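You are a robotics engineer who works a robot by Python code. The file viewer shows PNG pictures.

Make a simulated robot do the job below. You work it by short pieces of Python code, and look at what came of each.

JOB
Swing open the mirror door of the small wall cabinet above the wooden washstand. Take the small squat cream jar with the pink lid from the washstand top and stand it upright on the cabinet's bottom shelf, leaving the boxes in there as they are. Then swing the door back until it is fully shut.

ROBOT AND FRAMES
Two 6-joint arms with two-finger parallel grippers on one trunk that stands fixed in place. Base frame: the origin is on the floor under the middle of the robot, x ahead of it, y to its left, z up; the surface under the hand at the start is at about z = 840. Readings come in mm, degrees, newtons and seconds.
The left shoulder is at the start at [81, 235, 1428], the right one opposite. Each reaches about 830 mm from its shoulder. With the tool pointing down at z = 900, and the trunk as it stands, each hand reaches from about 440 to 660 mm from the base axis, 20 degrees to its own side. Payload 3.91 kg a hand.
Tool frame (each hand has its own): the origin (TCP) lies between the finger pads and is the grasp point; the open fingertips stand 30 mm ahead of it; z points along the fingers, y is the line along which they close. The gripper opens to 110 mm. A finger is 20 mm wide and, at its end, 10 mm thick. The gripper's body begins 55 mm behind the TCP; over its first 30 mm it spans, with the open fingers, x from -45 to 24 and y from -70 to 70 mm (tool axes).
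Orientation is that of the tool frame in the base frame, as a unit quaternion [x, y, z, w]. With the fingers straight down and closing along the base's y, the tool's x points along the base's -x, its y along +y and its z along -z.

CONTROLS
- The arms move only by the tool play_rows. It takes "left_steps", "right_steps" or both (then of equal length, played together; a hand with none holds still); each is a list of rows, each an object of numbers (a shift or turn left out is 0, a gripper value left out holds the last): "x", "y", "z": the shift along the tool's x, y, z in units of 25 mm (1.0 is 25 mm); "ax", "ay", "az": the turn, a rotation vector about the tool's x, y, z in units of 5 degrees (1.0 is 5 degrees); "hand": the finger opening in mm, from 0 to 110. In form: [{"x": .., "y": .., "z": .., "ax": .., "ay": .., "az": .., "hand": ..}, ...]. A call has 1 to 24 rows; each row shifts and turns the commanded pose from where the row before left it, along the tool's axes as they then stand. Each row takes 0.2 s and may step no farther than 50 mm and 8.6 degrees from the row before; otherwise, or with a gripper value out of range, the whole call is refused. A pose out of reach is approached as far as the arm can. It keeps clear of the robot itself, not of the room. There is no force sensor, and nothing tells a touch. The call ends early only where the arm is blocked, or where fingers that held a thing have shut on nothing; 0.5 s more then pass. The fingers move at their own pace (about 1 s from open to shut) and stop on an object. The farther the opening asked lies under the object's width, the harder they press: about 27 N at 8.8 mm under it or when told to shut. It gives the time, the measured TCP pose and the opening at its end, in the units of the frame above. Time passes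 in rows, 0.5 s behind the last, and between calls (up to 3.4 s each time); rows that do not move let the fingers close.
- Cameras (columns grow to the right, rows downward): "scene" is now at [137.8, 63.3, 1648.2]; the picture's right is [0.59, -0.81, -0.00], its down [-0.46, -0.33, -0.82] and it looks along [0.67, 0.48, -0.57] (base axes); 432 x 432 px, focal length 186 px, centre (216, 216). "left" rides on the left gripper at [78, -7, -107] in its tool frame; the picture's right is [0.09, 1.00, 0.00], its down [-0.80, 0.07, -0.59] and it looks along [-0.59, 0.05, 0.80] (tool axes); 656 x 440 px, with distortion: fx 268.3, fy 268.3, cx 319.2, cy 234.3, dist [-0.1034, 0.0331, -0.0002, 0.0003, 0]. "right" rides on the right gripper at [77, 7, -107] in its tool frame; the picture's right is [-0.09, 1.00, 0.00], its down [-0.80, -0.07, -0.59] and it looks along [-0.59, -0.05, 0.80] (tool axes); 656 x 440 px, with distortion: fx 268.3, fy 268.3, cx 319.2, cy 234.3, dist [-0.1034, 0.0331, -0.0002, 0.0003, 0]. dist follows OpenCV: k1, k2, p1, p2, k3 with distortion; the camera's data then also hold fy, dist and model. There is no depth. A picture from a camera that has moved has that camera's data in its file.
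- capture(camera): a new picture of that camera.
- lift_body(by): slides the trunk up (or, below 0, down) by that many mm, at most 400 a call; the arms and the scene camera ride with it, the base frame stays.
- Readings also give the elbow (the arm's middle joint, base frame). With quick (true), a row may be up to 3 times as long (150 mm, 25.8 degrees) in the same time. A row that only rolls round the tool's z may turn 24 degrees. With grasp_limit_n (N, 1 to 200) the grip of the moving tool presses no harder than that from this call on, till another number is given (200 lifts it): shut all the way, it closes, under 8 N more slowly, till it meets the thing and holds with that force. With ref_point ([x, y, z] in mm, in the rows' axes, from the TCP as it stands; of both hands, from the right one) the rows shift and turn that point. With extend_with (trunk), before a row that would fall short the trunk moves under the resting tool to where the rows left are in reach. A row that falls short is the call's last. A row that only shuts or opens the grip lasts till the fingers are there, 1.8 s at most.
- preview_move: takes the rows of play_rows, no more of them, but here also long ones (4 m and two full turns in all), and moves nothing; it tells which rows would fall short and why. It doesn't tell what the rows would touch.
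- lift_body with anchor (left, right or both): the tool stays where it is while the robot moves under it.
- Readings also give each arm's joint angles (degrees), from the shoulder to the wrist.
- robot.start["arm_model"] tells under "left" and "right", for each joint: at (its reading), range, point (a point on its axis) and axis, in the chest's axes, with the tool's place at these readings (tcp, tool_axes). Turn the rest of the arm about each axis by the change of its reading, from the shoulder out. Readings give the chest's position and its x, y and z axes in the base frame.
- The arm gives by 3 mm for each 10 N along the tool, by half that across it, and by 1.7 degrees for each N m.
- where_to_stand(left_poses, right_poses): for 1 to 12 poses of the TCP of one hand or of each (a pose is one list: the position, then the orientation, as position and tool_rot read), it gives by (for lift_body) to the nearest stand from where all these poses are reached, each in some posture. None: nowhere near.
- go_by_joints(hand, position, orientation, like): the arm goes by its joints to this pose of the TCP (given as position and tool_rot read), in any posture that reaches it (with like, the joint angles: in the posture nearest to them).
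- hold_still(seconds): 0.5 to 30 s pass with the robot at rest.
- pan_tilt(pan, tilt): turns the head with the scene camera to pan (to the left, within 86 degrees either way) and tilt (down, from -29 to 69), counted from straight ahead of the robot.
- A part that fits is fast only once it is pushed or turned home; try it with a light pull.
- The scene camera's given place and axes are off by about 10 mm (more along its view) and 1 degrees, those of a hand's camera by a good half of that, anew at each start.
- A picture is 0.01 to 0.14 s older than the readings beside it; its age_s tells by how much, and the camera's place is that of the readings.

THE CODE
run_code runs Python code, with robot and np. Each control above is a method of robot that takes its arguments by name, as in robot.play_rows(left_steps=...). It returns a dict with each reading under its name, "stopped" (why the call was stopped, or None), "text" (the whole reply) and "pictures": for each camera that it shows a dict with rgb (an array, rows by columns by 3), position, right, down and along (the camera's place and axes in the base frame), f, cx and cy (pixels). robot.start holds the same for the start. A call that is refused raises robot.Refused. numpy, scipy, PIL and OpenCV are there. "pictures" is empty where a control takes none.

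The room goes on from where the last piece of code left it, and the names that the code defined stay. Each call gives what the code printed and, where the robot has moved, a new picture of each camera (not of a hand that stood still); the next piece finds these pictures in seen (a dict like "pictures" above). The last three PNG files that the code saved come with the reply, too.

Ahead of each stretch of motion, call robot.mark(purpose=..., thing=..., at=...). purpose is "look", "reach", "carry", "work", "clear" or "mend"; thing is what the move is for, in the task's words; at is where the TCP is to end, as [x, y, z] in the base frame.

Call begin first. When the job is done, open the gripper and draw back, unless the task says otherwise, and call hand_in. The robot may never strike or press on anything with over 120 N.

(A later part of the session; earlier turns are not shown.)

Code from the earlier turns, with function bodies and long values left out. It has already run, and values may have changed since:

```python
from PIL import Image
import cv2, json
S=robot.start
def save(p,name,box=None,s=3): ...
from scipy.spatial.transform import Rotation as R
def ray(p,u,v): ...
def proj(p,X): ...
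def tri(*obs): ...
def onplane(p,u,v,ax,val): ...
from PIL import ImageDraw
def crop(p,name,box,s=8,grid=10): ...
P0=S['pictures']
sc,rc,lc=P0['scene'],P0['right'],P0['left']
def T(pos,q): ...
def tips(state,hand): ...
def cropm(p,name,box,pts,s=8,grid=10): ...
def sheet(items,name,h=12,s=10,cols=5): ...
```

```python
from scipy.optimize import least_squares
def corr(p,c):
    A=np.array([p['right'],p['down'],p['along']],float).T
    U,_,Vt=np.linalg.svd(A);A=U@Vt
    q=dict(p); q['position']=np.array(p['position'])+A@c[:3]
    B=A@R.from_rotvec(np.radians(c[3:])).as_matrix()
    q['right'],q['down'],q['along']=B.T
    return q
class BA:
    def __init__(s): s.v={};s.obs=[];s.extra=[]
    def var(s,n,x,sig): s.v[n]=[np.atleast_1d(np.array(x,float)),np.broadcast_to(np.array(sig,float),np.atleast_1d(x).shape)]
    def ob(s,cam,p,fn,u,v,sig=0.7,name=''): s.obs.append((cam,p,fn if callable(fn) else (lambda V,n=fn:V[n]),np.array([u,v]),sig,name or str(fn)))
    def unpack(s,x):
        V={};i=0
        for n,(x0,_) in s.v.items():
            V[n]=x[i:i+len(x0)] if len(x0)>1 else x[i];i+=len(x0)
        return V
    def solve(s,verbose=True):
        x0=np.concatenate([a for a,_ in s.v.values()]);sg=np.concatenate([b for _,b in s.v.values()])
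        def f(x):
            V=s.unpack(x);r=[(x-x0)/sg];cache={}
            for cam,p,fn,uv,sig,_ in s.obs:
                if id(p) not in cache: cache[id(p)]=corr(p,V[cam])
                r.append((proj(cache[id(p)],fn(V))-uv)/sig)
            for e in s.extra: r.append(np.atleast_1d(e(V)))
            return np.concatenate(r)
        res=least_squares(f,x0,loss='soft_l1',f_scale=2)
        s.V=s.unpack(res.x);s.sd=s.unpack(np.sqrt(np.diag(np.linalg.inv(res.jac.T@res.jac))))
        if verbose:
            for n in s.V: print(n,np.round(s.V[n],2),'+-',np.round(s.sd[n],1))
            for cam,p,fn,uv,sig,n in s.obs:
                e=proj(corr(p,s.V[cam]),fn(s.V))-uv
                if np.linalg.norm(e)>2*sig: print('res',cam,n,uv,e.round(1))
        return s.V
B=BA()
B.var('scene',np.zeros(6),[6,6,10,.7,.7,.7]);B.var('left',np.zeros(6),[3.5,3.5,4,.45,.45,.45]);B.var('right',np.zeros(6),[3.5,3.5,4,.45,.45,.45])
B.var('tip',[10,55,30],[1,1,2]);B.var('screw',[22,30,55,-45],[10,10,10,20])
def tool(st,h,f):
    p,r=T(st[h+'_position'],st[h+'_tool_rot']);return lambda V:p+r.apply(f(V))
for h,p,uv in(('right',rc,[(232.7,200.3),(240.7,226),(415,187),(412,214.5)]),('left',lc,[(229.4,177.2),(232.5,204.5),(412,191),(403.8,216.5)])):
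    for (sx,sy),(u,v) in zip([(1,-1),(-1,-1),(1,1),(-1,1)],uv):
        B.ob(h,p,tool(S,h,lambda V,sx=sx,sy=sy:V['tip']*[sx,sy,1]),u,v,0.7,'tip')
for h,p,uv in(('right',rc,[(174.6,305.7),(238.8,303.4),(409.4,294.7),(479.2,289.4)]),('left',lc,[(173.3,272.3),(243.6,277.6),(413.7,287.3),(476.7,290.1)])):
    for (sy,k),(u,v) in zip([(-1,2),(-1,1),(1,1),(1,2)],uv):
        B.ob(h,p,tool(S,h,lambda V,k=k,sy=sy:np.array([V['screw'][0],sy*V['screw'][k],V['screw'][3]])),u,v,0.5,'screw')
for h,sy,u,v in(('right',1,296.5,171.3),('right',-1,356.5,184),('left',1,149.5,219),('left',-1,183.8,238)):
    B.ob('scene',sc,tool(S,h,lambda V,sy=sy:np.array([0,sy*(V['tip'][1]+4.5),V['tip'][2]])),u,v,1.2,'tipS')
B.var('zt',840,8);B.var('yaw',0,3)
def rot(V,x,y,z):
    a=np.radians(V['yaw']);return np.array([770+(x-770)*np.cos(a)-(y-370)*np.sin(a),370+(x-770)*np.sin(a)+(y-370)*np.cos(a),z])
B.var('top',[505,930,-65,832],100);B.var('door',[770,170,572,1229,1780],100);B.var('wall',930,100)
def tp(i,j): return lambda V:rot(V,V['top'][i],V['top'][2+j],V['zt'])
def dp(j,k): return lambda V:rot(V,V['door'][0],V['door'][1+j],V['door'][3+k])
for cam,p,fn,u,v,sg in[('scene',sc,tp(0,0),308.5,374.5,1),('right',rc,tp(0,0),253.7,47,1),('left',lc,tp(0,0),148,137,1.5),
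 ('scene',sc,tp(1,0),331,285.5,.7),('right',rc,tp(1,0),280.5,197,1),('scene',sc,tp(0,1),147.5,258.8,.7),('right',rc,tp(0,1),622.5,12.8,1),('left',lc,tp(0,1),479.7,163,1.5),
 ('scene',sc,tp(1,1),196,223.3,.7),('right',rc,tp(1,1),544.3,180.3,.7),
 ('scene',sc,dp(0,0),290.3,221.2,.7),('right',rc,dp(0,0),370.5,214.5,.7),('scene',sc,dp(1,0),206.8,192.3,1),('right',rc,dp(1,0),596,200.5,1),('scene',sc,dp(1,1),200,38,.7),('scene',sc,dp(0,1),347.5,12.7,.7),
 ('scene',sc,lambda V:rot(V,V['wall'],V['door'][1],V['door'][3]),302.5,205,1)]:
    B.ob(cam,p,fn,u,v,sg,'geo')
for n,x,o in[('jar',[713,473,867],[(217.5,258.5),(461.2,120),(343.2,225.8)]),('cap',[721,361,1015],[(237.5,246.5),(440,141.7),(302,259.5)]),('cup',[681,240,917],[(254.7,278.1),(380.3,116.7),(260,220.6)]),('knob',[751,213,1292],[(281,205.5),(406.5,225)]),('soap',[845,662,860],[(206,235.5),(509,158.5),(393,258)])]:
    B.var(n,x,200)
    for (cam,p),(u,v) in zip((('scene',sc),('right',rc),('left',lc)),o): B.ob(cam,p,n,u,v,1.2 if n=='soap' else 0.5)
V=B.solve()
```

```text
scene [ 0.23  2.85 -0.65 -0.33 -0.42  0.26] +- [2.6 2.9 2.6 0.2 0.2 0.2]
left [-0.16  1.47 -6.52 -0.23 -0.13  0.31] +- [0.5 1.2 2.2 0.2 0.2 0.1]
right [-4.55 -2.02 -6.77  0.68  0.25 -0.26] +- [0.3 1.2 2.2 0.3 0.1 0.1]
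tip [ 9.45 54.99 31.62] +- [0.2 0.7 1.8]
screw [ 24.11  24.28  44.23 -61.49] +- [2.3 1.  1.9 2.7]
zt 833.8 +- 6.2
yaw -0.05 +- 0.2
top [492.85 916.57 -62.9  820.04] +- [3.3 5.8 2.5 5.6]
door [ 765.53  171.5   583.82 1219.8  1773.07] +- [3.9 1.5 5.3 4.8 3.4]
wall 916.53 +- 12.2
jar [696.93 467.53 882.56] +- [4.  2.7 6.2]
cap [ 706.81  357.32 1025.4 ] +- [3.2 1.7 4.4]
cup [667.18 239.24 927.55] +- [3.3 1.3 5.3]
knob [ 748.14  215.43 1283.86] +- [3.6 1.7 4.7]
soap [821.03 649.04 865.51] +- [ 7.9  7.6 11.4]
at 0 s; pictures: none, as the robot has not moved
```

```python
AM=S['arm_model']
CH=[np.array(S['chest position']),np.array(S['chest axes']).T]
def rodr(a,t):
    K=np.array([[0,-a[2],a[1]],[a[2],0,-a[0]],[-a[1],a[0],0]]);return np.eye(3)+np.sin(t)*K+(1-np.cos(t))*K@K
def fk(h,q,dz=0):
    m=AM[h];Rm=np.eye(3);t=np.zeros(3);pts=[];axs=[]
    for i in range(7):
        a=np.array(m['axis'][i]);p=np.array(m['point'][i]);pts.append(Rm@p+t);axs.append(Rm@a)
        if i==2: continue
        Ri=rodr(a/np.linalg.norm(a),np.radians(q[i]-m['at'][i]))
        t=t+Rm@(p-Ri@p);Rm=Rm@Ri
    c=CH[0]+[0,0,dz]+OFF[h];A=CH[1]
    return c+A@(Rm@np.array(m['tcp'])+t),A@Rm@np.array(m['tool_axes']).T,np.array([c+A@p for p in pts]),np.array([A@a for a in axs])
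OFF={'left':np.zeros(3),'right':np.zeros(3)}
for h in('left','right'):
    p,Rm,pts,_=fk(h,S[h+'_joint angles']);print(h,p.round(1),S[h+'_position'],pts[3].round(1),S[h+'_elbow']);print(Rm.round(3))
def ik(h,pos,Rt,q0,dz=0,it=60):
    q=np.array(q0,float);rg=np.array(AM[h]['range']);idx=[0,1,3,4,5,6]
    for _ in range(it):
        p,Rm,pts,axs=fk(h,q,dz)
        e=np.r_[pos-p,200*R.from_matrix(Rt@Rm.T).as_rotvec()]
        if np.linalg.norm(e)<0.05: break
        J=np.array([np.r_[np.cross(axs[i],p-pts[i]),200*axs[i]] for i in idx]).T
        d=np.degrees(J.T@np.linalg.solve(J@J.T+25*np.eye(6),e));d*=min(1,25/np.abs(d).max())
        q[idx]+=d;q=np.clip(q,rg[:,0],rg[:,1])
    return q,np.linalg.norm(e)
def allik(h,pos,Rt,dz=0,n=30):
    rg=np.array(AM[h]['range']);rs=np.random.RandomState(0);out=[]
    for _ in range(n):
        q,e=ik(h,np.array(pos,float),Rt,rs.uniform(rg[:,0],rg[:,1]),dz)
        if e<1 and not any(np.abs(q-o).max()<3 for o in out): out.append(q)
    return out
def ori(yaw,pitch,roll):
    # yaw left, pitch down; roll 0: camera below (as at the start), 180: on top
    y,p=np.radians([yaw,pitch]);z=np.array([np.cos(p)*np.cos(y),np.cos(p)*np.sin(y),-np.sin(p)]);yy=np.array([-np.sin(y),np.cos(y),0]);x=np.cross(yy,z)
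    return np.array([x,yy,z]).T@rodr([0,0,1],np.radians(roll))
print(ori(0,0,90).round(2))
H=np.array([775,580.]);K0=np.array([748,215.5,1284])
def knob(a,K=None,Hh=None):
    K=K0 if K is None else K;Hh=H if Hh is None else Hh
    return np.r_[Hh,0]+rodr([0,0,1],-np.radians(a))@(K-np.r_[Hh,0])
for h in('left','right'):
  for a,yaw in((0,20),(0,0),(45,0),(45,-30),(85,-10),(85,-45)):
    for roll in(0,90,180,-90):
        Rt=ori(yaw,0,roll);pos=knob(a)-20*Rt[:,2]
        for q in allik(h,pos,Rt,n=12): print(h,a,yaw,roll,pos.round(),q.round(),fk(h,q)[2][3].round())
```

```text
left [ 340.2  366.5 1400.6] [345.8, 369.9, 1398.7] [  86.5  474.  1683.6] [83.1, 471.0, 1681.8]
[[-1.    -0.001  0.002]
 [-0.001  1.     0.003]
 [-0.002  0.003 -1.   ]]
right [ 589.1   95.2 1511.5] [595.3, 97.5, 1509.5] [ 361.5  -50.5 1593.3] [361.2, -50.1, 1592.8]
[[-1.    -0.002  0.002]
 [-0.002  1.     0.001]
 [-0.002  0.001 -1.   ]]
[[ 0.  0.  1.]
 [ 1.  0.  0.]
 [-0.  1.  0.]]
left 0 20 0 [ 729.  209. 1284.] [ 35.  -5.   0.  87. -50. -42.  39.] [ 296.  189. 1151.]
left 0 20 90 [ 729.  209. 1284.] [ 35.  -5.   0.  87. -50. -42. -51.] [ 296.  189. 1151.]
left 0 20 90 [ 729.  209. 1284.] [ 35.  -5.   0.  87. 130.  42. 130.] [ 296.  189. 1151.]
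left 0 20 180 [ 729.  209. 1284.] [ 35.  -5.   0.  87. 130.  42.  40.] [ 296.  189. 1151.]
left 0 20 180 [ 729.  209. 1284.] [  35.   -5.    0.   87.  -50.  -42. -141.] [ 296.  189. 1151.]
left 0 20 -90 [ 729.  209. 1284.] [ 35.  -5.   0.  87. 130.  42. -50.] [ 296.  189. 1151.]
left 0 20 -90 [ 729.  209. 1284.] [ 35.  -5.   0.  87. -50. -42. 129.] [ 296.  189. 1151.]
left 0 0 0 [ 728.  216. 1284.] [ 32.   6.   0.  93.  -8. -34.  14.] [ 287.  253. 1142.]
left 0 0 90 [ 728.  216. 1284.] [ 32.   6.   0.  93.  -8. -34. -76.] [ 287.  253. 1142.]
left 0 0 180 [ 728.  216. 1284.] [  32.    6.    0.   93.   -8.  -34. -166.] [ 287.  253. 1142.]
left 0 0 -90 [ 728.  216. 1284.] [ 32.   6.   0.  93.  -8. -34. 104.] [ 287.  253. 1142.]
left 45 0 0 [ 478.  341. 1284.] [ -8.  41.   0. 137.  -5. -40.  45.] [  54.  464. 1163.]
left 45 0 90 [ 478.  341. 1284.] [ -8.  41.   0. 137.  -5. -40. -45.] [  54.  464. 1163.]
left 45 0 180 [ 478.  341. 1284.] [  -8.   41.    0.  137.   -5.  -40. -135.] [  54.  464. 1163.]
left 45 0 -90 [ 478.  341. 1284.] [ -8.  41.   0. 137.  -5. -40. 135.] [  54.  464. 1163.]
left 45 -30 0 [ 481.  351. 1284.] [-13.  66.   0. 122. -41.   5. 104.] [  47.  555. 1287.]
left 45 -30 90 [ 481.  351. 1284.] [-13.  66.   0. 122. -41.   5.  15.] [  47.  555. 1287.]
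left 45 -30 90 [ 481.  351. 1284.] [ -13.   66.    0.  122.  139.   -5. -166.] [  47.  555. 1287.]
left 45 -30 180 [ 481.  351. 1284.] [-13.  66.   0. 122. 140.  -5. 104.] [  47.  555. 1287.]
left 45 -30 180 [ 481.  351. 1284.] [-13.  66.   0. 122. -41.   5. -75.] [  47.  555. 1287.]
left 45 -30 -90 [ 481.  351. 1284.] [ -13.   66.    0.  122.  -41.    5. -166.] [  47.  555. 1287.]
left 85 -45 0 [ 395.  589. 1284.] [-27.  86.   0.  71.  14.  75.  63.] [  38.  583. 1407.]
left 85 -45 90 [ 395.  589. 1284.] [-27.  86.   0.  71.  14.  75. -27.] [  38.  583. 1407.]
left 85 -45 180 [ 395.  589. 1284.] [ -27.   86.    0.   71.   14.   75. -117.] [  38.  583. 1407.]
left 85 -45 -90 [ 395.  589. 1284.] [-27.  86.   0.  71.  14.  75. 153.] [  38.  583. 1407.]
at 0 s; pictures: none, as the robot has not moved
```

```python
C={k:V[k].copy() for k in('scene','left','right')}
scc,rcc,lcc=corr(sc,C['scene']),corr(rc,C['right']),corr(lc,C['left'])
print('room door foot',onplane(lcc,450,145,2,0),onplane(lcc,466,14,2,0),onplane(scc,159,293,2,0),onplane(scc,121,344,2,0))
print('handle',onplane(scc,72,247,1,850),onplane(scc,50,259,1,850))
OFF['left']=np.array([3,2,-2.]);OFF['right']=np.array([4,2,-2.])
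for dz in(0,-110):
 for pitch in(0,15,-15):
  for o0,o1 in((35,35),(20,40),(5,40)):
    q=np.array([35,-5,0,87,-50,-42,-51.]);out=[]
    for a in np.arange(0,81,2.5):
        Rt=ori(o0+(o1-o0)*a/80-a,pitch,90);pos=knob(a)-20*Rt[:,2]
        q,e=ik('left',pos,Rt,q,dz)
        if a%10==0: out.append(' '.join(f'{x:.0f}' for x in q[[0,1,3,4,5,6]])+(' !' if e>1 else ''))
    print(dz,pitch,o0,o1,' | '.join(out))
```

```text
room door foot [ 681.4 1156.6    0. ] [  79.8 1019.7    0. ] [ 653.5 1143.8    0. ] [ 190.4 1038.     0. ]
handle [ 229.4  850.  1122.9] [ 153.7  850.  1121. ]
0 0 35 35 40 -9 78 -72 -53 -34 | 27 -11 101 -54 -46 -56 | 17 -6 118 -29 -46 -74 | 8 10 130 -7 -49 -75 | -4 37 135 4 -39 -56 | -21 69 131 -37 -18 10 | -55 113 119 -93 -59 86 ! | -50 104 103 -120 -58 112 ! | -66 121 80 -117 -94 120 !
0 0 20 40 35 -5 88 -49 -43 -51 | 24 -4 106 -30 -43 -70 | 15 3 120 -11 -46 -79 | 7 19 130 4 -46 -74 | -5 43 133 10 -33 -55 | -21 71 130 -46 -15 20 | -55 113 119 -93 -59 86 ! | -66 125 103 -97 -81 98 ! | -66 115 84 -118 -85 120 !
0 0 5 40 32 2 93 -19 -36 -70 | 23 5 108 -4 -41 -81 | 15 13 120 9 -43 -83 | 6 28 127 19 -39 -76 | -6 50 130 21 -23 -59 | -22 75 126 -80 -11 56 | -53 110 116 -101 -56 92 ! | -39 90 102 -136 -47 121 ! | -47 99 85 -140 -70 133
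0 15 35 35 45 -8 81 -54 -68 -48 | 34 -8 104 -41 -67 -66 | 24 -3 121 -23 -72 -78 | 16 15 134 -1 -75 -74 | 4 45 139 19 -61 -56 | -22 89 135 -11 -25 3 | -35 98 124 -93 -20 83 ! | -33 94 109 -123 -22 108 ! | -62 117 84 -128 -70 124 !
0 15 20 40 40 -3 90 -34 -62 -62 | 31 -1 108 -21 -66 -75 | 23 6 123 -6 -71 -79 | 15 23 133 11 -71 -72 | 2 51 137 24 -53 -56 | -24 92 133 -21 -22 13 | -41 104 124 -91 -29 84 ! | -41 99 111 -114 -29 99 ! | -35 95 90 -153 -46 140 !
0 15 5 40 38 4 95 -11 -59 -75 | 30 8 110 -0 -64 -81 | 22 17 122 12 -68 -80 | 13 34 131 25 -62 -73 | -0 59 133 34 -41 -59 | -28 98 129 -51 -17 45 | -35 98 121 -100 -20 88 ! | -32 93 109 -123 -20 107 ! | -47 104 90 -139 -54 128 !
0 -15 35 35 38 -9 71 -98 -46 -10 | 24 -10 94 -82 -31 -28 | 12 -6 111 -48 -23 -54 | 3 7 123 -19 -22 -67 | -7 29 128 -17 -16 -45 | -19 53 124 -97 -14 56 | -30 73 114 -129 -36 103 | -34 81 98 -143 -57 125 | -24 77 77 -161 -75 149
0 -15 20 40 32 -5 81 -83 -29 -19 | 21 -4 99 -55 -21 -45 | 11 2 113 -23 -20 -69 | 2 14 122 -4 -19 -72 | -7 33 126 -12 -11 -44 | -19 55 123 -109 -14 71 | -30 73 114 -129 -36 103 | -35 81 100 -138 -56 121 | -29 79 81 -154 -71 142
0 -15 5 40 29 2 86 -51 -15 -40 | 20 4 101 -15 -16 -72 | 11 10 113 9 -17 -87 | 2 22 120 21 -15 -85 | -8 40 123 9 -3 -58 | -19 58 120 -134 -16 99 | -29 73 112 -136 -38 111 | -34 81 99 -142 -57 124 | -29 79 81 -154 -71 142
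-110 0 35 35 50 -7 85 -61 -63 -50 | 40 -7 107 -45 -62 -68 | 32 -0 125 -25 -68 -79 | 25 20 138 -3 -74 -70 | 11 57 143 12 -57 -40 | -21 101 139 -68 -28 71 ! | -26 98 129 -92 -28 86 ! | -25 94 113 -111 -28 102 ! | -24 95 89 -147 -53 143 !
-110 0 20 40 46 -2 94 -39 -57 -63 | 37 0 112 -24 -62 -75 | 31 9 127 -8 -68 -77 | 23 30 137 9 -68 -64 | 7 64 141 14 -47 -34 | -16 95 138 -72 -19 71 ! | -20 93 129 -93 -19 87 ! | -18 90 116 -108 -19 100 ! | -34 98 95 -131 -50 124 !
-110 0 5 40 43 6 99 -13 -53 -74 | 36 10 114 -2 -60 -78 | 29 21 126 10 -63 -74 | 20 41 134 22 -56 -61 | 3 74 137 13 -32 -26 | -18 97 133 -80 -20 79 ! | -21 94 126 -97 -20 90 ! | -18 90 114 -111 -20 103 ! | -36 99 95 -130 -52 123 !
-110 15 35 35 57 -4 84 -48 -80 -56 | 48 -4 107 -36 -84 -72 | 41 4 124 -19 -93 -78 | 35 25 137 7 -98 -67 | 21 64 142 33 -73 -41 | -7 104 139 8 -21 4 ! | -12 98 129 -94 -1 97 ! | -14 95 109 -133 -10 128 ! | -17 98 91 -144 -31 138 !
-110 15 20 40 53 1 93 -29 -76 -68 | 46 4 111 -17 -84 -76 | 40 14 126 -2 -92 -75 | 33 35 136 21 -90 -62 | 17 72 140 37 -60 -39 | -7 104 137 22 -20 -10 ! | -11 102 126 -15 -0 19 ! | -30 103 119 82 21 -90 ! | -30 108 93 69 35 -64 !
-110 15 5 40 50 9 98 -6 -74 -75 | 44 14 113 4 -81 -77 | 38 25 126 18 -85 -72 | 30 46 134 35 -77 -60 | 11 83 136 42 -42 -39 | -12 109 132 -12 -13 24 ! | -12 102 111 139 -15 -147 ! | -20 105 97 139 -19 -144 ! | -10 95 82 139 -52 -153 !
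-110 -15 35 35 45 -8 81 -81 -48 -33 | 34 -8 104 -59 -41 -56 | 24 -3 121 -31 -43 -73 | 16 15 134 -11 -47 -69 | 4 45 139 -8 -39 -38 | -22 89 135 -64 -40 49 | -53 122 123 -86 -78 84 ! | -54 117 107 -98 -78 101 ! | -48 109 86 -121 -85 131 !
-110 -15 20 40 41 -3 90 -56 -37 -48 | 31 -1 109 -34 -38 -67 | 23 6 123 -14 -42 -75 | 15 24 133 -2 -43 -65 | 2 51 137 -8 -32 -31 | -24 93 133 -70 -41 57 | -39 102 124 -95 -56 85 ! | -38 97 111 -113 -56 104 ! | -28 90 91 -136 -62 133 !
-110 -15 5 40 38 4 95 -25 -30 -65 | 30 8 110 -8 -35 -76 | 22 17 122 4 -38 -75 | 13 34 131 10 -34 -62 | -0 59 133 -12 -21 -19 | -29 100 129 -81 -46 73 | -37 100 121 -100 -53 91 ! | -34 94 109 -117 -53 108 ! | -26 89 91 -138 -60 135 !
at 0 s; pictures: none, as the robot has not moved
```

```python
def kori(tau,psi,flip=False):
    t,s=np.radians([tau,psi]);u=np.array([0,np.cos(s),np.sin(s)]);z=np.array([1,0,0])*np.cos(t)+u*np.sin(t)
    x=-np.array([1,0,0])*np.sin(t)+u*np.cos(t)   # camera side away from the door
    if flip:x=-x
    return np.array([x,np.cross(z,x),z]).T
def Rz(a): return rodr([0,0,1],np.radians(a))
for dz in(0,-110):
 for tau,psi in((40,30),(40,50),(40,70),(40,90),(50,30),(50,45),(50,60),(55,90)):
    R0=kori(tau,psi)
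    sols=allik('left',knob(0)-20*R0[:,2],R0,dz,n=10)
    for q in sols:
        out=[]
        for a in np.arange(0,81,4):
            Rt=Rz(-a)@R0;pos=knob(a)-20*Rt[:,2]
            q,e=ik('left',pos,Rt,q,dz)
            if a%16==0: out.append(' '.join(f'{x:.0f}' for x in q[[0,1,3,4,5,6]])+(' !' if e>1 else ''))
        print(dz,tau,psi,' | '.join(out))
print('jar')
for pitch,yaw in((30,0),(30,15),(45,10)):
    Rt=ori(yaw,pitch,180)
    for pos,dz in(([690,465,866],-130),([820,400,1270],0),([820,280,1270],0)):
        for q in allik('left',np.array(pos),Rt,dz,n=10): print(pitch,yaw,pos,q.round(),fk('left',q,dz)[2][3].round())
```

```text
0 40 30 38 -9 68 -106 -47 -27 | 16 -8 102 -78 -22 -53 | 0 9 122 -25 -16 -82 | -16 45 124 -97 -12 26 | -30 73 108 -137 -46 89 | -22 75 77 -160 -76 124
0 40 30 38 -9 68 74 47 153 | 16 -8 102 101 22 127 | 0 9 122 155 16 98 | -16 45 124 84 12 172 ! | -31 73 108 44 46 172 ! | -23 75 77 20 76 172 !
0 40 50 36 -5 64 -126 -42 -22 | 15 -3 97 -125 -16 -17 | 0 14 114 -148 -7 30 | -13 42 114 -154 -25 64 | -21 62 98 -154 -56 87 | -11 65 67 -164 -88 115 !
0 40 50 36 -5 64 54 42 158 | 15 -3 97 55 16 163 | 0 14 114 34 7 172 ! | -13 42 114 27 25 172 ! | -21 62 98 26 56 172 ! | -11 65 67 13 88 172 !
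0 40 70 35 -1 63 -146 -38 -17 | 16 4 92 -164 -21 15 ! | 2 19 104 -164 -24 52 ! | -8 41 103 -164 -42 65 ! | -12 56 87 -164 -70 81 ! | 2 59 54 -164 -104 105 !
0 40 70 35 -1 63 34 38 163 | 16 4 92 13 21 172 ! | 2 19 105 -2 23 172 ! | -8 41 104 10 42 172 ! | -12 56 88 14 70 172 ! | 2 59 55 8 103 172 !
0 40 90 33 4 63 14 36 170 | 17 11 87 -9 29 172 ! | 5 25 97 -10 38 172 ! | -2 42 93 1 58 172 ! | -2 53 76 6 86 172 ! | 48 57 2 -41 115 172 !
0 50 30 44 -9 54 -114 -61 -16 | 19 -12 96 -106 -31 -29 | 1 1 119 -63 -15 -54 | -14 34 125 -84 -15 4 | -30 67 113 -126 -42 75 | -28 75 84 -148 -69 114
0 50 30 44 -9 55 66 61 164 | 19 -12 96 74 31 151 | 1 1 119 117 15 127 | -14 34 125 96 15 172 ! | -30 67 113 55 42 172 ! | -28 75 84 32 69 172 !
0 50 45 43 -6 51 -129 -59 -13 | 18 -7 91 -132 -30 -10 | 1 5 112 -134 -14 12 | -12 33 117 -140 -23 49 | -23 58 104 -144 -50 79 | -18 66 76 -156 -78 111
0 50 45 43 -6 51 51 59 167 | 18 -7 91 48 30 170 | 1 5 112 46 14 172 ! | -12 33 117 41 23 172 ! | -23 58 104 36 50 172 ! | -18 66 76 24 78 172 !
0 50 60 41 -3 48 -143 -58 -11 | 18 -2 86 -154 -33 5 | 3 11 104 -164 -25 37 ! | -9 33 107 -160 -37 59 | -16 53 95 -156 -62 79 | -8 59 66 -161 -90 107
0 50 60 41 -3 48 37 58 169 | 18 -2 86 26 33 172 ! | 3 11 104 15 25 172 ! | -9 33 107 20 37 172 ! | -16 53 95 25 62 172 ! | -8 59 66 19 90 172 !
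-110 40 30 45 -8 79 -88 -47 -51 | 27 -6 113 -48 -36 -86 | 13 17 134 -13 -41 -88 | -12 71 136 -52 -30 1 | -43 102 118 -102 -63 69 ! | -64 118 84 -108 -99 100 !
-110 40 30 45 -8 79 92 47 129 | 27 -6 113 132 36 94 | 13 17 134 164 41 92 ! | -12 71 136 128 30 172 ! | -42 105 118 83 63 172 ! | -52 108 85 61 90 172 !
-110 40 50 41 -4 78 -103 -35 -50 | 24 -1 109 -56 -20 -87 | 9 22 127 -21 -18 -92 | -11 62 127 -96 -24 22 | -38 97 109 -115 -71 66 | -23 86 79 -143 -85 108
-110 40 50 41 -4 78 77 35 130 | 24 -1 109 124 20 93 | 9 22 127 159 18 88 | -11 62 127 84 24 172 ! | -39 98 109 66 71 172 ! | -66 126 78 82 115 172 !
-110 40 70 39 0 78 -121 -25 -44 | 22 7 105 -90 -7 -61 | 9 28 119 -126 -4 4 | -7 58 117 -139 -31 46 | -18 77 100 -141 -66 71 | -6 74 70 -156 -93 103
-110 40 70 39 0 78 59 25 136 | 22 7 105 90 7 119 | 9 28 119 56 4 172 ! | -7 58 117 42 31 172 ! | -19 77 100 39 66 172 ! | -7 74 70 25 93 172 !
-110 40 90 37 6 78 -150 -18 -26 | 22 14 100 -164 -10 35 ! | 10 34 110 -164 -20 51 ! | -2 56 107 -161 -44 53 | -6 69 90 -157 -76 69 | 8 67 59 -163 -106 97
-110 40 90 37 6 78 30 18 154 | 22 15 101 -15 9 172 ! | 10 34 111 -4 19 172 ! | -2 56 107 19 44 172 ! | -6 69 90 23 76 172 ! | 8 67 59 17 106 172 !
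-110 50 30 49 -8 68 -102 -57 -37 | 28 -11 107 -75 -35 -65 | 13 6 131 -29 -36 -86 | -7 54 138 -40 -34 -24 | -38 95 124 -94 -59 60 ! | -53 106 95 -111 -87 95 !
-110 50 30 49 -8 68 78 57 143 | 28 -11 107 105 35 115 | 13 6 131 150 36 94 | -7 54 138 140 34 156 | -48 109 123 93 76 172 ! | -47 103 98 71 77 172 !
-110 50 45 46 -6 67 -116 -49 -34 | 25 -6 104 -92 -24 -53 | 10 10 125 -43 -19 -77 | -8 50 131 -77 -24 -2 | -36 92 116 -105 -66 60 | -35 91 88 -126 -83 99
-110 50 45 46 -6 67 64 49 146 | 25 -6 104 88 24 127 | 10 10 125 137 19 103 | -8 50 131 103 24 172 ! | -37 92 116 75 66 172 ! | -66 120 88 84 112 172 !
-110 50 60 43 -3 67 -130 -43 -29 | 24 -0 100 -122 -19 -29 | 9 16 119 -104 -10 -21 | -6 48 122 -121 -27 30 | -22 75 108 -127 -61 65 | -18 77 81 -141 -84 100
-110 50 60 43 -3 67 50 43 151 | 24 -0 100 58 19 152 | 9 16 119 76 10 159 | -6 48 122 59 27 172 ! | -22 75 108 53 61 172 ! | -18 78 81 39 84 172 !
-110 55 90 42 6 61 14 43 170 | 26 12 88 3 33 172 ! | 13 25 102 5 36 172 ! | 3 44 103 18 52 172 ! | -2 58 90 26 77 172 ! | 6 62 65 27 101 172 !
jar
30 0 [690, 465, 866] [  25.   29.    0.   51. -124.   23.  -32.] [ 251.  396. 1030.]
30 0 [690, 465, 866] [ 25.  29.   0.  51.  56. -23. 147.] [ 252.  396. 1030.]
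30 0 [820, 400, 1270] [  54.   30.    0.   55. -151.   51.   -5.] [ 380.  372. 1277.]
30 15 [690, 465, 866] [  24.   25.    0.   56.    9.  -23. -163.] [ 250.  374. 1017.]
30 15 [820, 400, 1270] [  54.   25.    0.   57.    7.  -55. -164.] [ 387.  347. 1270.]
30 15 [820, 280, 1270] [  55.   13.    0.   63.   -8.  -61. -156.] [ 395.  271. 1252.]
45 10 [690, 465, 866] [  29.   28.    0.   54. -155.   41.    1.] [ 275.  386. 1039.]
45 10 [820, 400, 1270] [  63.   27.    0.   45. -163.   65.    5.] [ 411.  346. 1322.]
45 10 [820, 280, 1270] [  63.   16.    0.   53.    5.  -72. -165.] [ 418.  279. 1298.]
at 0 s; pictures: none, as the robot has not moved
```

```python
qs=np.array(S['left_joint angles'])
for flip,seed in((False,[43,-6,0,51,-129,-59,-13]),(True,[43,-6,0,51,51,59,-13])):
  for tau,psi in((50,45),(45,50)):
    R0=kori(tau,psi,flip);pos=knob(0)-100*R0[:,2]
    q,e=ik('left',pos,R0,seed);print(flip,tau,psi,pos.round(),q.round(),e)
    print(robot.where_to_stand(left_poses=[list(pos)+list(R.from_matrix(R0).as_quat())]+[list(knob(a)-20*(Rz(-a)@R0)[:,2])+list(R.from_matrix(Rz(-a)@R0).as_quat()) for a in range(0,91,10)])['text'])
    if tau==50:
      for t in np.linspace(0,1,11):
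        p,Rm,pts,_=fk('left',qs+(q-qs)*t);print('  ',round(t,1),'tcp',p.round(),'wrist',pts[5].round(),'elbow',pts[3].round(),'cam',(p+Rm@[78,-7,-107]).round())
print(fk('right',S['right_joint angles'])[2].round())
```

```text
False 50 45 [ 684.  161. 1230.] [  34.  -13.    0.   56. -137.  -62.  -12.] 0.0011658004271053683
by: -100.0
   0.0 tcp [ 343.  368. 1399.] wrist [ 343.  368. 1589.] elbow [  90.  476. 1682.] cam [ 265.  361. 1505.]
   0.1 tcp [ 421.  447. 1403.] wrist [ 358.  424. 1581.] elbow [  91.  534. 1612.] cam [ 311.  439. 1477.]
   0.2 tcp [ 486.  526. 1406.] wrist [ 376.  476. 1552.] elbow [ 102.  571. 1530.] cam [ 360.  510. 1445.]
   0.3 tcp [ 531.  600. 1396.] wrist [ 399.  516. 1504.] elbow [ 123.  585. 1443.] cam [ 401.  571. 1404.]
   0.4 tcp [ 558.  655. 1367.] wrist [ 428.  537. 1440.] elbow [ 151.  575. 1357.] cam [ 433.  612. 1354.]
   0.5 tcp [ 576.  678. 1321.] wrist [ 463.  532. 1365.] elbow [ 185.  540. 1279.] cam [ 458.  623. 1296.]
   0.6 tcp [ 593.  660. 1269.] wrist [ 501.  495. 1287.] elbow [ 219.  484. 1215.] cam [ 480.  597. 1240.]
   0.7 tcp [ 617.  597. 1226.] wrist [ 537.  425. 1217.] elbow [ 250.  410. 1168.] cam [ 505.  533. 1197.]
   0.8 tcp [ 647.  490. 1202.] wrist [ 564.  324. 1162.] elbow [ 274.  324. 1141.] cam [ 531.  433. 1174.]
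   0.9 tcp [ 675.  343. 1202.] wrist [ 575.  198. 1131.] elbow [ 286.  231. 1136.] cam [ 552.  301. 1176.]
   1.0 tcp [ 684.  161. 1230.] wrist [ 562.   58. 1127.] elbow [ 283.  139. 1151.] cam [ 555.  144. 1202.]
False 45 50 [ 677.  170. 1230.] [  29.  -12.    0.   64. -140.  -52.  -14.] 0.0026062339715284604
by: -100.0
True 50 45 [ 684.  161. 1230.] [ 34. -13.   0.  56.  43.  62. -12.] 0.0011627905594585246
by: -100.0
   0.0 tcp [ 343.  368. 1399.] wrist [ 343.  368. 1589.] elbow [  90.  476. 1682.] cam [ 265.  361. 1505.]
   0.1 tcp [ 431.  382. 1410.] wrist [ 358.  423. 1581.] elbow [  91.  534. 1612.] cam [ 318.  398. 1477.]
   0.2 tcp [ 506.  407. 1433.] wrist [ 376.  476. 1552.] elbow [ 102.  571. 1530.] cam [ 377.  430. 1448.]
   0.3 tcp [ 565.  444. 1449.] wrist [ 399.  516. 1504.] elbow [ 123.  585. 1443.] cam [ 437.  456. 1416.]
   0.4 tcp [ 610.  483. 1445.] wrist [ 428.  537. 1440.] elbow [ 151.  575. 1357.] cam [ 497.  473. 1376.]
   0.5 tcp [ 644.  510. 1417.] wrist [ 463.  532. 1365.] elbow [ 185.  540. 1279.] cam [ 553.  474. 1327.]
   0.6 tcp [ 672.  510. 1369.] wrist [ 501.  495. 1287.] elbow [ 219.  484. 1215.] cam [ 604.  450. 1271.]
   0.7 tcp [ 694.  474. 1312.] wrist [ 537.  425. 1217.] elbow [ 250.  410. 1168.] cam [ 647.  397. 1215.]
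   0.8 tcp [ 707.  399. 1262.] wrist [ 564.  324. 1162.] elbow [ 274.  324. 1141.] cam [ 677.  311. 1168.]
   0.9 tcp [ 706.  291. 1232.] wrist [ 575.  199. 1130.] elbow [ 286.  231. 1136.] cam [ 688.  196. 1141.]
   1.0 tcp [ 684.  161. 1230.] wrist [ 562.   58. 1127.] elbow [ 283.  139. 1151.] cam [ 675.   63. 1141.]
True 45 50 [ 677.  170. 1230.] [ 29. -12.   0.  64.  40.  52. -14.] 0.0025986230129447173
by: -100.0
[[  83. -163. 1425.]
 [  98. -226. 1450.]
 [ 182. -174. 1488.]
 [ 365.  -48. 1591.]
 [ 446.   -4. 1615.]
 [ 593.   97. 1699.]
 [ 593.   97. 1644.]]
at 0 s; pictures: scene
```

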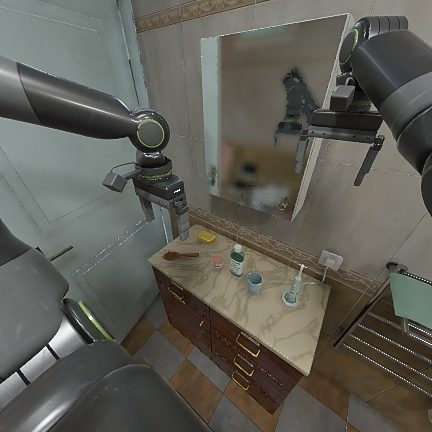

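```python
def pose(p,Rm): return [float(x) for x in p]+[float(x) for x in R.from_matrix(Rm).as_quat()]
for tau,psi in((50,45),(45,55),(40,60)):
    R0=kori(tau,psi)
    print(tau,psi,'pre',[robot.where_to_stand(left_poses=[pose(knob(0)-d*R0[:,2],R0)])['text'] for d in(130,100,80)])
    print([ (a,robot.where_to_stand(left_poses=[pose(knob(a)-20*(Rz(-a)@R0)[:,2],Rz(-a)@R0)])['text']) for a in range(0,91,10)])
```

```text
50 45 pre ['by: -300.0', 'by: -300.0', 'by: -300.0']
[(0, 'by: -200.0'), (10, 'by: -100.0'), (20, 'by: 0.0'), (30, 'by: 0.0'), (40, 'by: 0.0'), (50, 'by: 0.0'), (60, 'by: 0.0'), (70, 'by: 0.0'), (80, 'by: -100.0'), (90, 'by: -200.0')]
45 55 pre ['by: -200.0', 'by: -200.0', 'by: -200.0']
[(0, 'by: -200.0'), (10, 'by: -100.0'), (20, 'by: 0.0'), (30, 'by: 0.0'), (40, 'by: 0.0'), (50, 'by: 0.0'), (60, 'by: 0.0'), (70, 'by: 0.0'), (80, 'by: -100.0'), (90, 'by: -200.0')]
40 60 pre ['by: -200.0', 'by: -100.0', 'by: -100.0']
[(0, 'by: -200.0'), (10, 'by: 0.0'), (20, 'by: 0.0'), (30, 'by: 0.0'), (40, 'by: 0.0'), (50, 'by: 0.0'), (60, 'by: 0.0'), (70, 'by: 0.0'), (80, 'by: -200.0'), (90, 'by: -200.0')]
at 0 s; pictures: scene
```

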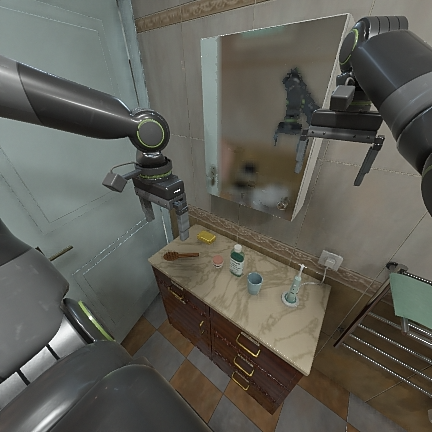

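```python
def row(p0,R0,p1,R1,hand=None):
    d=R0.T@(np.array(p1)-p0)/25;a=np.degrees(R.from_matrix(R0.T@R1).as_rotvec())/5
    r=dict(zip(('x','y','z','ax','ay','az'),map(float,np.r_[d,a])))
    if hand is not None:r['hand']=float(hand)
    return r
def cur(st,h='left'): return np.array(st[h+'_position'],float),R.from_quat(st[h+'_tool_rot']).as_matrix()
p0,Rs=cur(S)
R0=kori(50,45)
for a,d in((0,100),(0,20),(80,20)):
    Rt=Rz(-a)@R0
    r=robot.preview_move(left_steps=[row(p0,Rs,knob(a)-d*Rt[:,2],Rt)]);print(a,d,r['text'])
for pos,Rt in(([690,465,866],ori(0,25,180)),([820,400,1270],ori(0,25,180)),([820,280,1270],ori(0,25,180)),([728,215,1284],ori(0,0,90))):
    print(pos,robot.where_to_stand(left_poses=[pose(pos,Rt)])['text'])
```

```text
0 100 left hand would fall short: row 1 (row 1: joint 2 at its end (1 is at the shoulder); short by 417.0 mm and 133.0 degrees; another posture of the arm reaches the last pose; with extend_with the robot looks for a place from which the rows are in reach)
0 20 left hand would fall short: row 1 (row 1: joint 2 at its end (1 is at the shoulder); short by 426.0 mm and 133.0 degrees; another posture of the arm reaches the last pose; with extend_with the robot looks for a place from which the rows are in reach)
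80 20 left hand would fall short: row 1 (row 1: the arm can't take that pose from this posture; short by 195.0 mm and 145.0 degrees; another posture of the arm reaches the last pose; with extend_with the robot looks for a place from which the rows are in reach)
[690, 465, 866] by: -400.0
[820, 400, 1270] by: 0.0
[820, 280, 1270] by: 0.0
[728, 215, 1284] by: 0.0
at 0 s; pictures: scene
```

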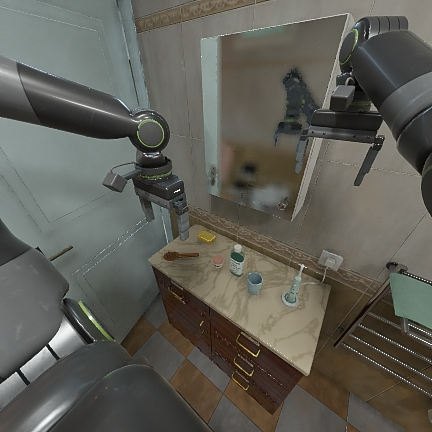

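```python
from scipy.spatial.transform import Slerp
RK=kori(50,45,True)
ppre=knob(0)-95*RK[:,2]
qi=np.array([2,16,0,106,45,26,10.])
pi_,Ri,_,_=fk('left',qi)
for t in np.linspace(0,1,11):
    p,Rm,pts,_=fk('left',qs+(qi-qs)*t);print('  ',round(t,1),'tcp',p.round(),'wrist',pts[5].round(),'elbow',pts[3].round(),'cam',(p+Rm@[78,-7,-107]).round(),Rm[:,2].round(2))
def line(p0,R0,p1,R1,n):
    sl=Slerp([0,1],R.from_matrix([R0,R1]));return [(np.array(p0)+(np.array(p1)-p0)*t,sl(t).as_matrix()) for t in np.arange(1,n+1)/n]
def track(path,q,dz=0,show=1):
    qq=[]
    for i,(p,Rm) in enumerate(path):
        q,e=ik('left',p,Rm,q,dz);qq.append(q)
        if show and (i%show==0 or i==len(path)-1): 
            pts=fk('left',q,dz)[2];print(i,p.round(),q.round(),'w',pts[5].round(),'e',pts[3].round(),'!' if e>1 else '')
    return np.array(qq)
track(line(pi_,Ri,ppre,RK,8),qi);print(np.degrees(R.from_matrix(Ri.T@RK).magnitude()))
```

```text
0.0 tcp [ 343.  368. 1399.] wrist [ 343.  368. 1589.] elbow [  90.  476. 1682.] cam [ 265.  361. 1505.] [ 0.  0. -1.]
   0.1 tcp [ 394.  372. 1379.] wrist [ 351.  402. 1561.] elbow [  95.  524. 1626.] cam [ 293.  386. 1464.] [ 0.23 -0.16 -0.96]
   0.2 tcp [ 440.  373. 1365.] wrist [ 358.  431. 1526.] elbow [ 100.  560. 1561.] cam [ 324.  401. 1422.] [ 0.43 -0.31 -0.85]
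   0.3 tcp [ 481.  373. 1356.] wrist [ 366.  453. 1483.] elbow [ 104.  581. 1491.] cam [ 355.  407. 1379.] [ 0.61 -0.42 -0.67]
   0.4 tcp [ 515.  375. 1349.] wrist [ 373.  466. 1435.] elbow [ 109.  587. 1417.] cam [ 387.  406. 1339.] [ 0.75 -0.48 -0.45]
   0.5 tcp [ 540.  377. 1343.] wrist [ 379.  469. 1384.] elbow [ 112.  577. 1344.] cam [ 416.  398. 1302.] [ 0.85 -0.48 -0.22]
   0.6 tcp [ 556.  380. 1334.] wrist [ 384.  460. 1331.] elbow [ 114.  552. 1275.] cam [ 442.  385. 1268.] [ 0.91 -0.42  0.02]
   0.7 tcp [ 564.  380. 1323.] wrist [ 389.  440. 1279.] elbow [ 116.  514. 1212.] cam [ 464.  365. 1237.] [ 0.92 -0.32  0.23]
   0.8 tcp [ 563.  375. 1308.] wrist [ 392.  408. 1231.] elbow [ 116.  463. 1159.] cam [ 481.  340. 1210.] [ 0.9  -0.18  0.41]
   0.9 tcp [ 555.  362. 1293.] wrist [ 395.  366. 1190.] elbow [ 116.  402. 1117.] cam [ 494.  309. 1188.] [ 0.84 -0.02  0.54]
   1.0 tcp [ 541.  341. 1278.] wrist [ 397.  314. 1157.] elbow [ 115.  333. 1090.] cam [ 502.  272. 1172.] [0.76 0.14 0.64]
0 [ 559.  319. 1273.] [  5.  10.   0. 103.  43.  26.   6.] w [ 416.  282. 1153.] e [ 134.  296. 1083.] 
1 [ 578.  297. 1267.] [ 8.  4.  0. 99. 42. 28.  2.] w [ 436.  250. 1149.] e [ 153.  262. 1082.] 
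2 [ 596.  275. 1261.] [11. -0.  0. 95. 40. 31. -1.] w [ 456.  218. 1145.] e [ 172.  232. 1086.] 
3 [ 614.  253. 1255.] [15. -4.  0. 89. 40. 35. -5.] w [ 477.  186. 1142.] e [ 191.  206. 1092.] 
4 [ 632.  230. 1250.] [19. -8.  0. 83. 40. 40. -7.] w [ 498.  155. 1138.] e [ 211.  185. 1102.] 
5 [ 650.  208. 1244.] [ 23. -10.   0.  75.  40.  46. -10.] w [ 520.  123. 1135.] e [ 233.  168. 1115.] 
6 [ 669.  186. 1238.] [ 28. -12.   0.  66.  41.  54. -11.] w [ 542.   92. 1132.] e [ 258.  153. 1131.] 
7 [ 687.  164. 1233.] [ 35. -13.   0.  55.  43.  62. -12.] w [ 565.   61. 1130.] e [ 286.  141. 1152.] 
25.440717164221066
at 0 s; pictures: none, as the robot has not moved
```

```python
robot.mark(purpose='reach',thing='knob of the mirror door',at=[float(x) for x in knob(0)-20*RK[:,2]])
pq=pose(pi_,Ri)
st=robot.go_by_joints(hand='left',position=pq[:3],orientation=pq[3:],like=[float(x) for x in qi])
print(st['text'])
```

```text
Traceback (most recent call last):
  File "code14", line 4, in <module>
    st=robot.go_by_joints(hand='left',position=pq[:3],orientation=pq[3:],like=[float(x) for x in qi])
Refused: it found no way there; nothing moved
at 0 s; pictures: scene
```

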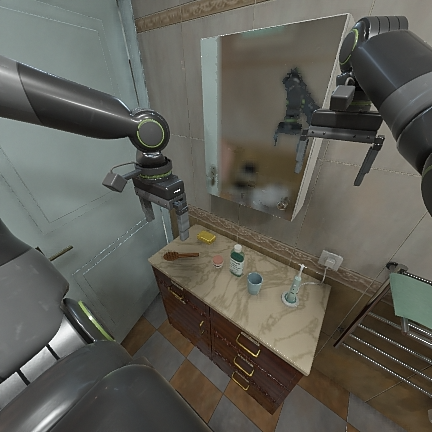

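```python
print(robot.preview_move(left_steps=[row(p0,Rs,pi_,Ri)])['text'])
path=[fk('left',qs+(qi-qs)*t)[:2] for t in np.arange(1,25)/24]
def rows(pa,Ra,path,hand=None):
    out=[]
    for i,(p,Rm) in enumerate(path):
        h=hand[i] if isinstance(hand,(list,np.ndarray)) else hand
        out.append(row(pa,Ra,p,Rm,h));pa,Ra=np.array(p),Rm
    return out
print(robot.preview_move(left_steps=rows(p0,Rs,path))['text'])
for q in([5,55,0,115,80,20,10],[10,40,0,112,70,20,10],[10,25,0,108,60,20,5],[15,10,0,100,50,22,5]):
    p,Rm,pts,_=fk('left',q);print(q,'tcp',p.round(),'wrist',pts[5].round(),'elbow',pts[3].round(),'cam',(p+Rm@[78,-7,-107]).round(),Rm[:,2].round(2))
    print(robot.preview_move(left_steps=[row(p0,Rs,p,Rm)])['text'])
```

```text
left hand would fall short: row 1 (row 1: the arm can't take that pose from this posture; short by 201.0 mm and 118.0 degrees; another posture of the arm reaches the last pose; with extend_with the robot looks for a place from which the rows are in reach)
left hand would fall short: row 9, 10, 11, 12, 13, 14, 16 (row 9: joint 4 at its end (1 is at the shoulder); short by 8.0 mm and 3.0 degrees; another posture of the arm reaches the last pose; with extend_with the robot looks for a place from which the rows are in reach)
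[5, 55, 0, 115, 80, 20, 10] tcp [ 537.  395. 1424.] wrist [ 390.  432. 1310.] elbow [ 127.  523. 1227.] cam [ 477.  359. 1312.] [ 0.77 -0.19  0.6 ]
left hand would fall short: row 1 (row 1: the arm can't take that pose from this posture; short by 172.0 mm and 114.0 degrees; another posture of the arm reaches the last pose; with extend_with the robot looks for a place from which the rows are in reach)
[10, 40, 0, 112, 70, 20, 10] tcp [ 554.  375. 1411.] wrist [ 418.  391. 1280.] elbow [ 160.  460. 1165.] cam [ 508.  323. 1298.] [ 0.72 -0.08  0.69]
left hand would fall short: row 1 (row 1: the arm can't take that pose from this posture; short by 183.0 mm and 120.0 degrees; another posture of the arm reaches the last pose; with extend_with the robot looks for a place from which the rows are in reach)
[10, 25, 0, 108, 60, 20, 5] tcp [ 571.  350. 1354.] wrist [ 430.  341. 1227.] elbow [ 165.  383. 1117.] cam [ 529.  287. 1245.] [0.74 0.04 0.67]
left hand would fall short: row 1 (row 1: the arm can't take that pose from this posture; short by 199.0 mm and 119.0 degrees; another posture of the arm reaches the last pose; with extend_with the robot looks for a place from which the rows are in reach)
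[15, 10, 0, 100, 50, 22, 5] tcp [ 609.  301. 1322.] wrist [ 468.  270. 1199.] elbow [ 196.  294. 1097.] cam [ 569.  224. 1222.] [0.74 0.16 0.65]
left hand would fall short: row 1 (row 1: the arm can't take that pose from this posture; short by 232.0 mm and 114.0 degrees; another posture of the arm reaches the last pose; with extend_with the robot looks for a place from which the rows are in reach)
at 0 s; pictures: scene
```

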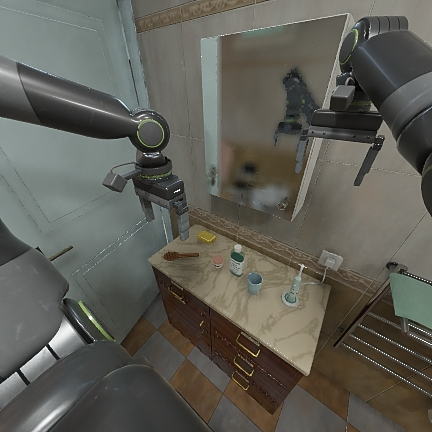

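```python
for q in([2,30,0,108,55,20,10],[0,45,0,108,65,18,10],[5,55,0,115,80,20,10]):
    p,Rm,pts,_=fk('left',q);pq=pose(p,Rm);print(q,p.round(),Rm[:,2].round(2))
    try:
        st=robot.go_by_joints(hand='left',position=pq[:3],orientation=pq[3:],like=[float(x) for x in q]);print(st['text']);break
    except robot.Refused as e: print('refused',e)
```

```text
[2, 30, 0, 108, 55, 20, 10] [ 549.  374. 1304.] [ 0.81 -0.    0.58]
refused it found no way there; nothing moved
[0, 45, 0, 108, 65, 18, 10] [ 548.  416. 1321.] [ 0.86 -0.1   0.49]
refused it found no way there; nothing moved
[5, 55, 0, 115, 80, 20, 10] [ 537.  395. 1424.] [ 0.77 -0.19  0.6 ]
refused it found no way there; nothing moved
at 0 s; pictures: scene
```

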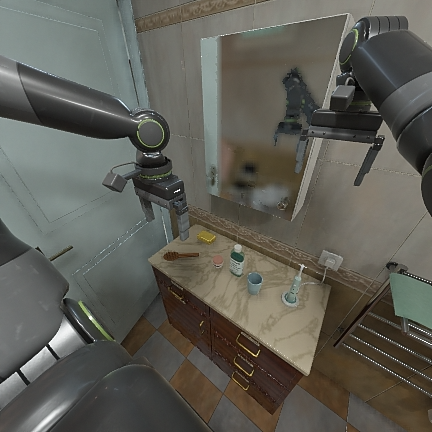

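```python
done=False
for q in([3,45,0,110,60,-18,15],[3,60,0,114,75,-20,17],[3,70,0,114,84,-25,17]):
    p,Rm,pts,_=fk('left',q);pq=pose(p,Rm);print(q,p.round(),Rm[:,2].round(2))
    print(robot.preview_move(left_steps=[row(p0,Rs,p,Rm)])['text'])
    try:
        st=robot.go_by_joints(hand='left',position=pq[:3],orientation=pq[3:],like=[float(x) for x in q]);print(st['text']);done=True;break
    except robot.Refused as e: print('refused',e)
```

```text
[3, 45, 0, 110, 60, -18, 15] [ 574.  362. 1247.] [ 0.94 -0.33 -0.01]
left hand would fall short: row 1 (row 1: the arm can't take that pose from this posture; short by 190.0 mm and 62.0 degrees; another posture of the arm reaches the last pose; with extend_with the robot looks for a place from which the rows are in reach)
refused it found no way there; nothing moved
[3, 60, 0, 114, 75, -20, 17] [ 555.  367. 1298.] [ 0.89 -0.44 -0.09]
left hand would fall short: row 1 (row 1: the arm can't take that pose from this posture; short by 169.0 mm and 62.0 degrees; another posture of the arm reaches the last pose; with extend_with the robot looks for a place from which the rows are in reach)
refused it found no way there; nothing moved
[3, 70, 0, 114, 84, -25, 17] [ 545.  381. 1309.] [ 0.85 -0.46 -0.24]
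left hand would fall short: row 1 (row 1: the arm can't take that pose from this posture; short by 153.0 mm and 54.0 degrees; another posture of the arm reaches the last pose; with extend_with the robot looks for a place from which the rows are in reach)
time: 3.5
left_position: [544.5, 381.8, 1309.7]
left_tool_rot: [-0.001, 0.788, -0.293, 0.541]
left_width: 109.9
left_joint angles: [2.3, 70.7, 0.0, 114.9, 82.6, -24.2, 18.8]
left_elbow: [108.5, 565.8, 1314.2]
right_position: [595.8, 97.7, 1510.0]
right_tool_rot: [0.001, 1.0, -0.001, -0.001]
right_width: 109.9
right_joint angles: [119.8, -8.8, 0.0, 6.7, 27.6, -116.1, 34.9]
right_elbow: [368.3, -51.7, 1592.3]
trunk travel left (down, up): [-923.0, 17.0]
chest position: [5.8, 2.9, 1427.8]
chest axes: [[1.0, 0.0, -0.0039], [0.0, 1.0, -0.0029], [0.0039, 0.0029, 1.0]]
head pan, tilt: [35.9, 34.3]
at 4 s; pictures: scene, left
```

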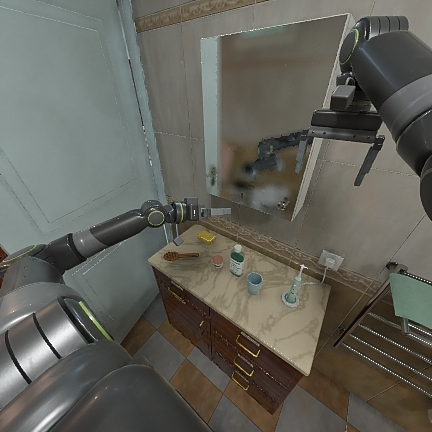

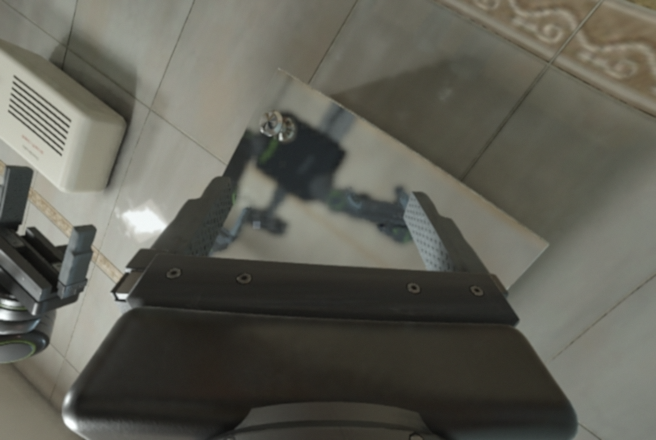

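```python
st1=st;P1=dict(seen);l1=P1['left'];s1=P1['scene']
crop(l1,'a.png',(240,55,320,155),10)
sheet([(l1,278,68),(l1,549.5,244),(l1,270,123),(s1,280.8,205.5),(rc,406.5,225),(rc,404.5,246)],'b.png',h=16,s=10,cols=3)
crop(s1,'c.png',(160,180,240,250),10)
print(fk('left',st['left_joint angles'])[0])
```

```text
[ 542.01896859  379.21329564 1309.73591507]
at 4 s; pictures: a.png, b.png, c.png
```

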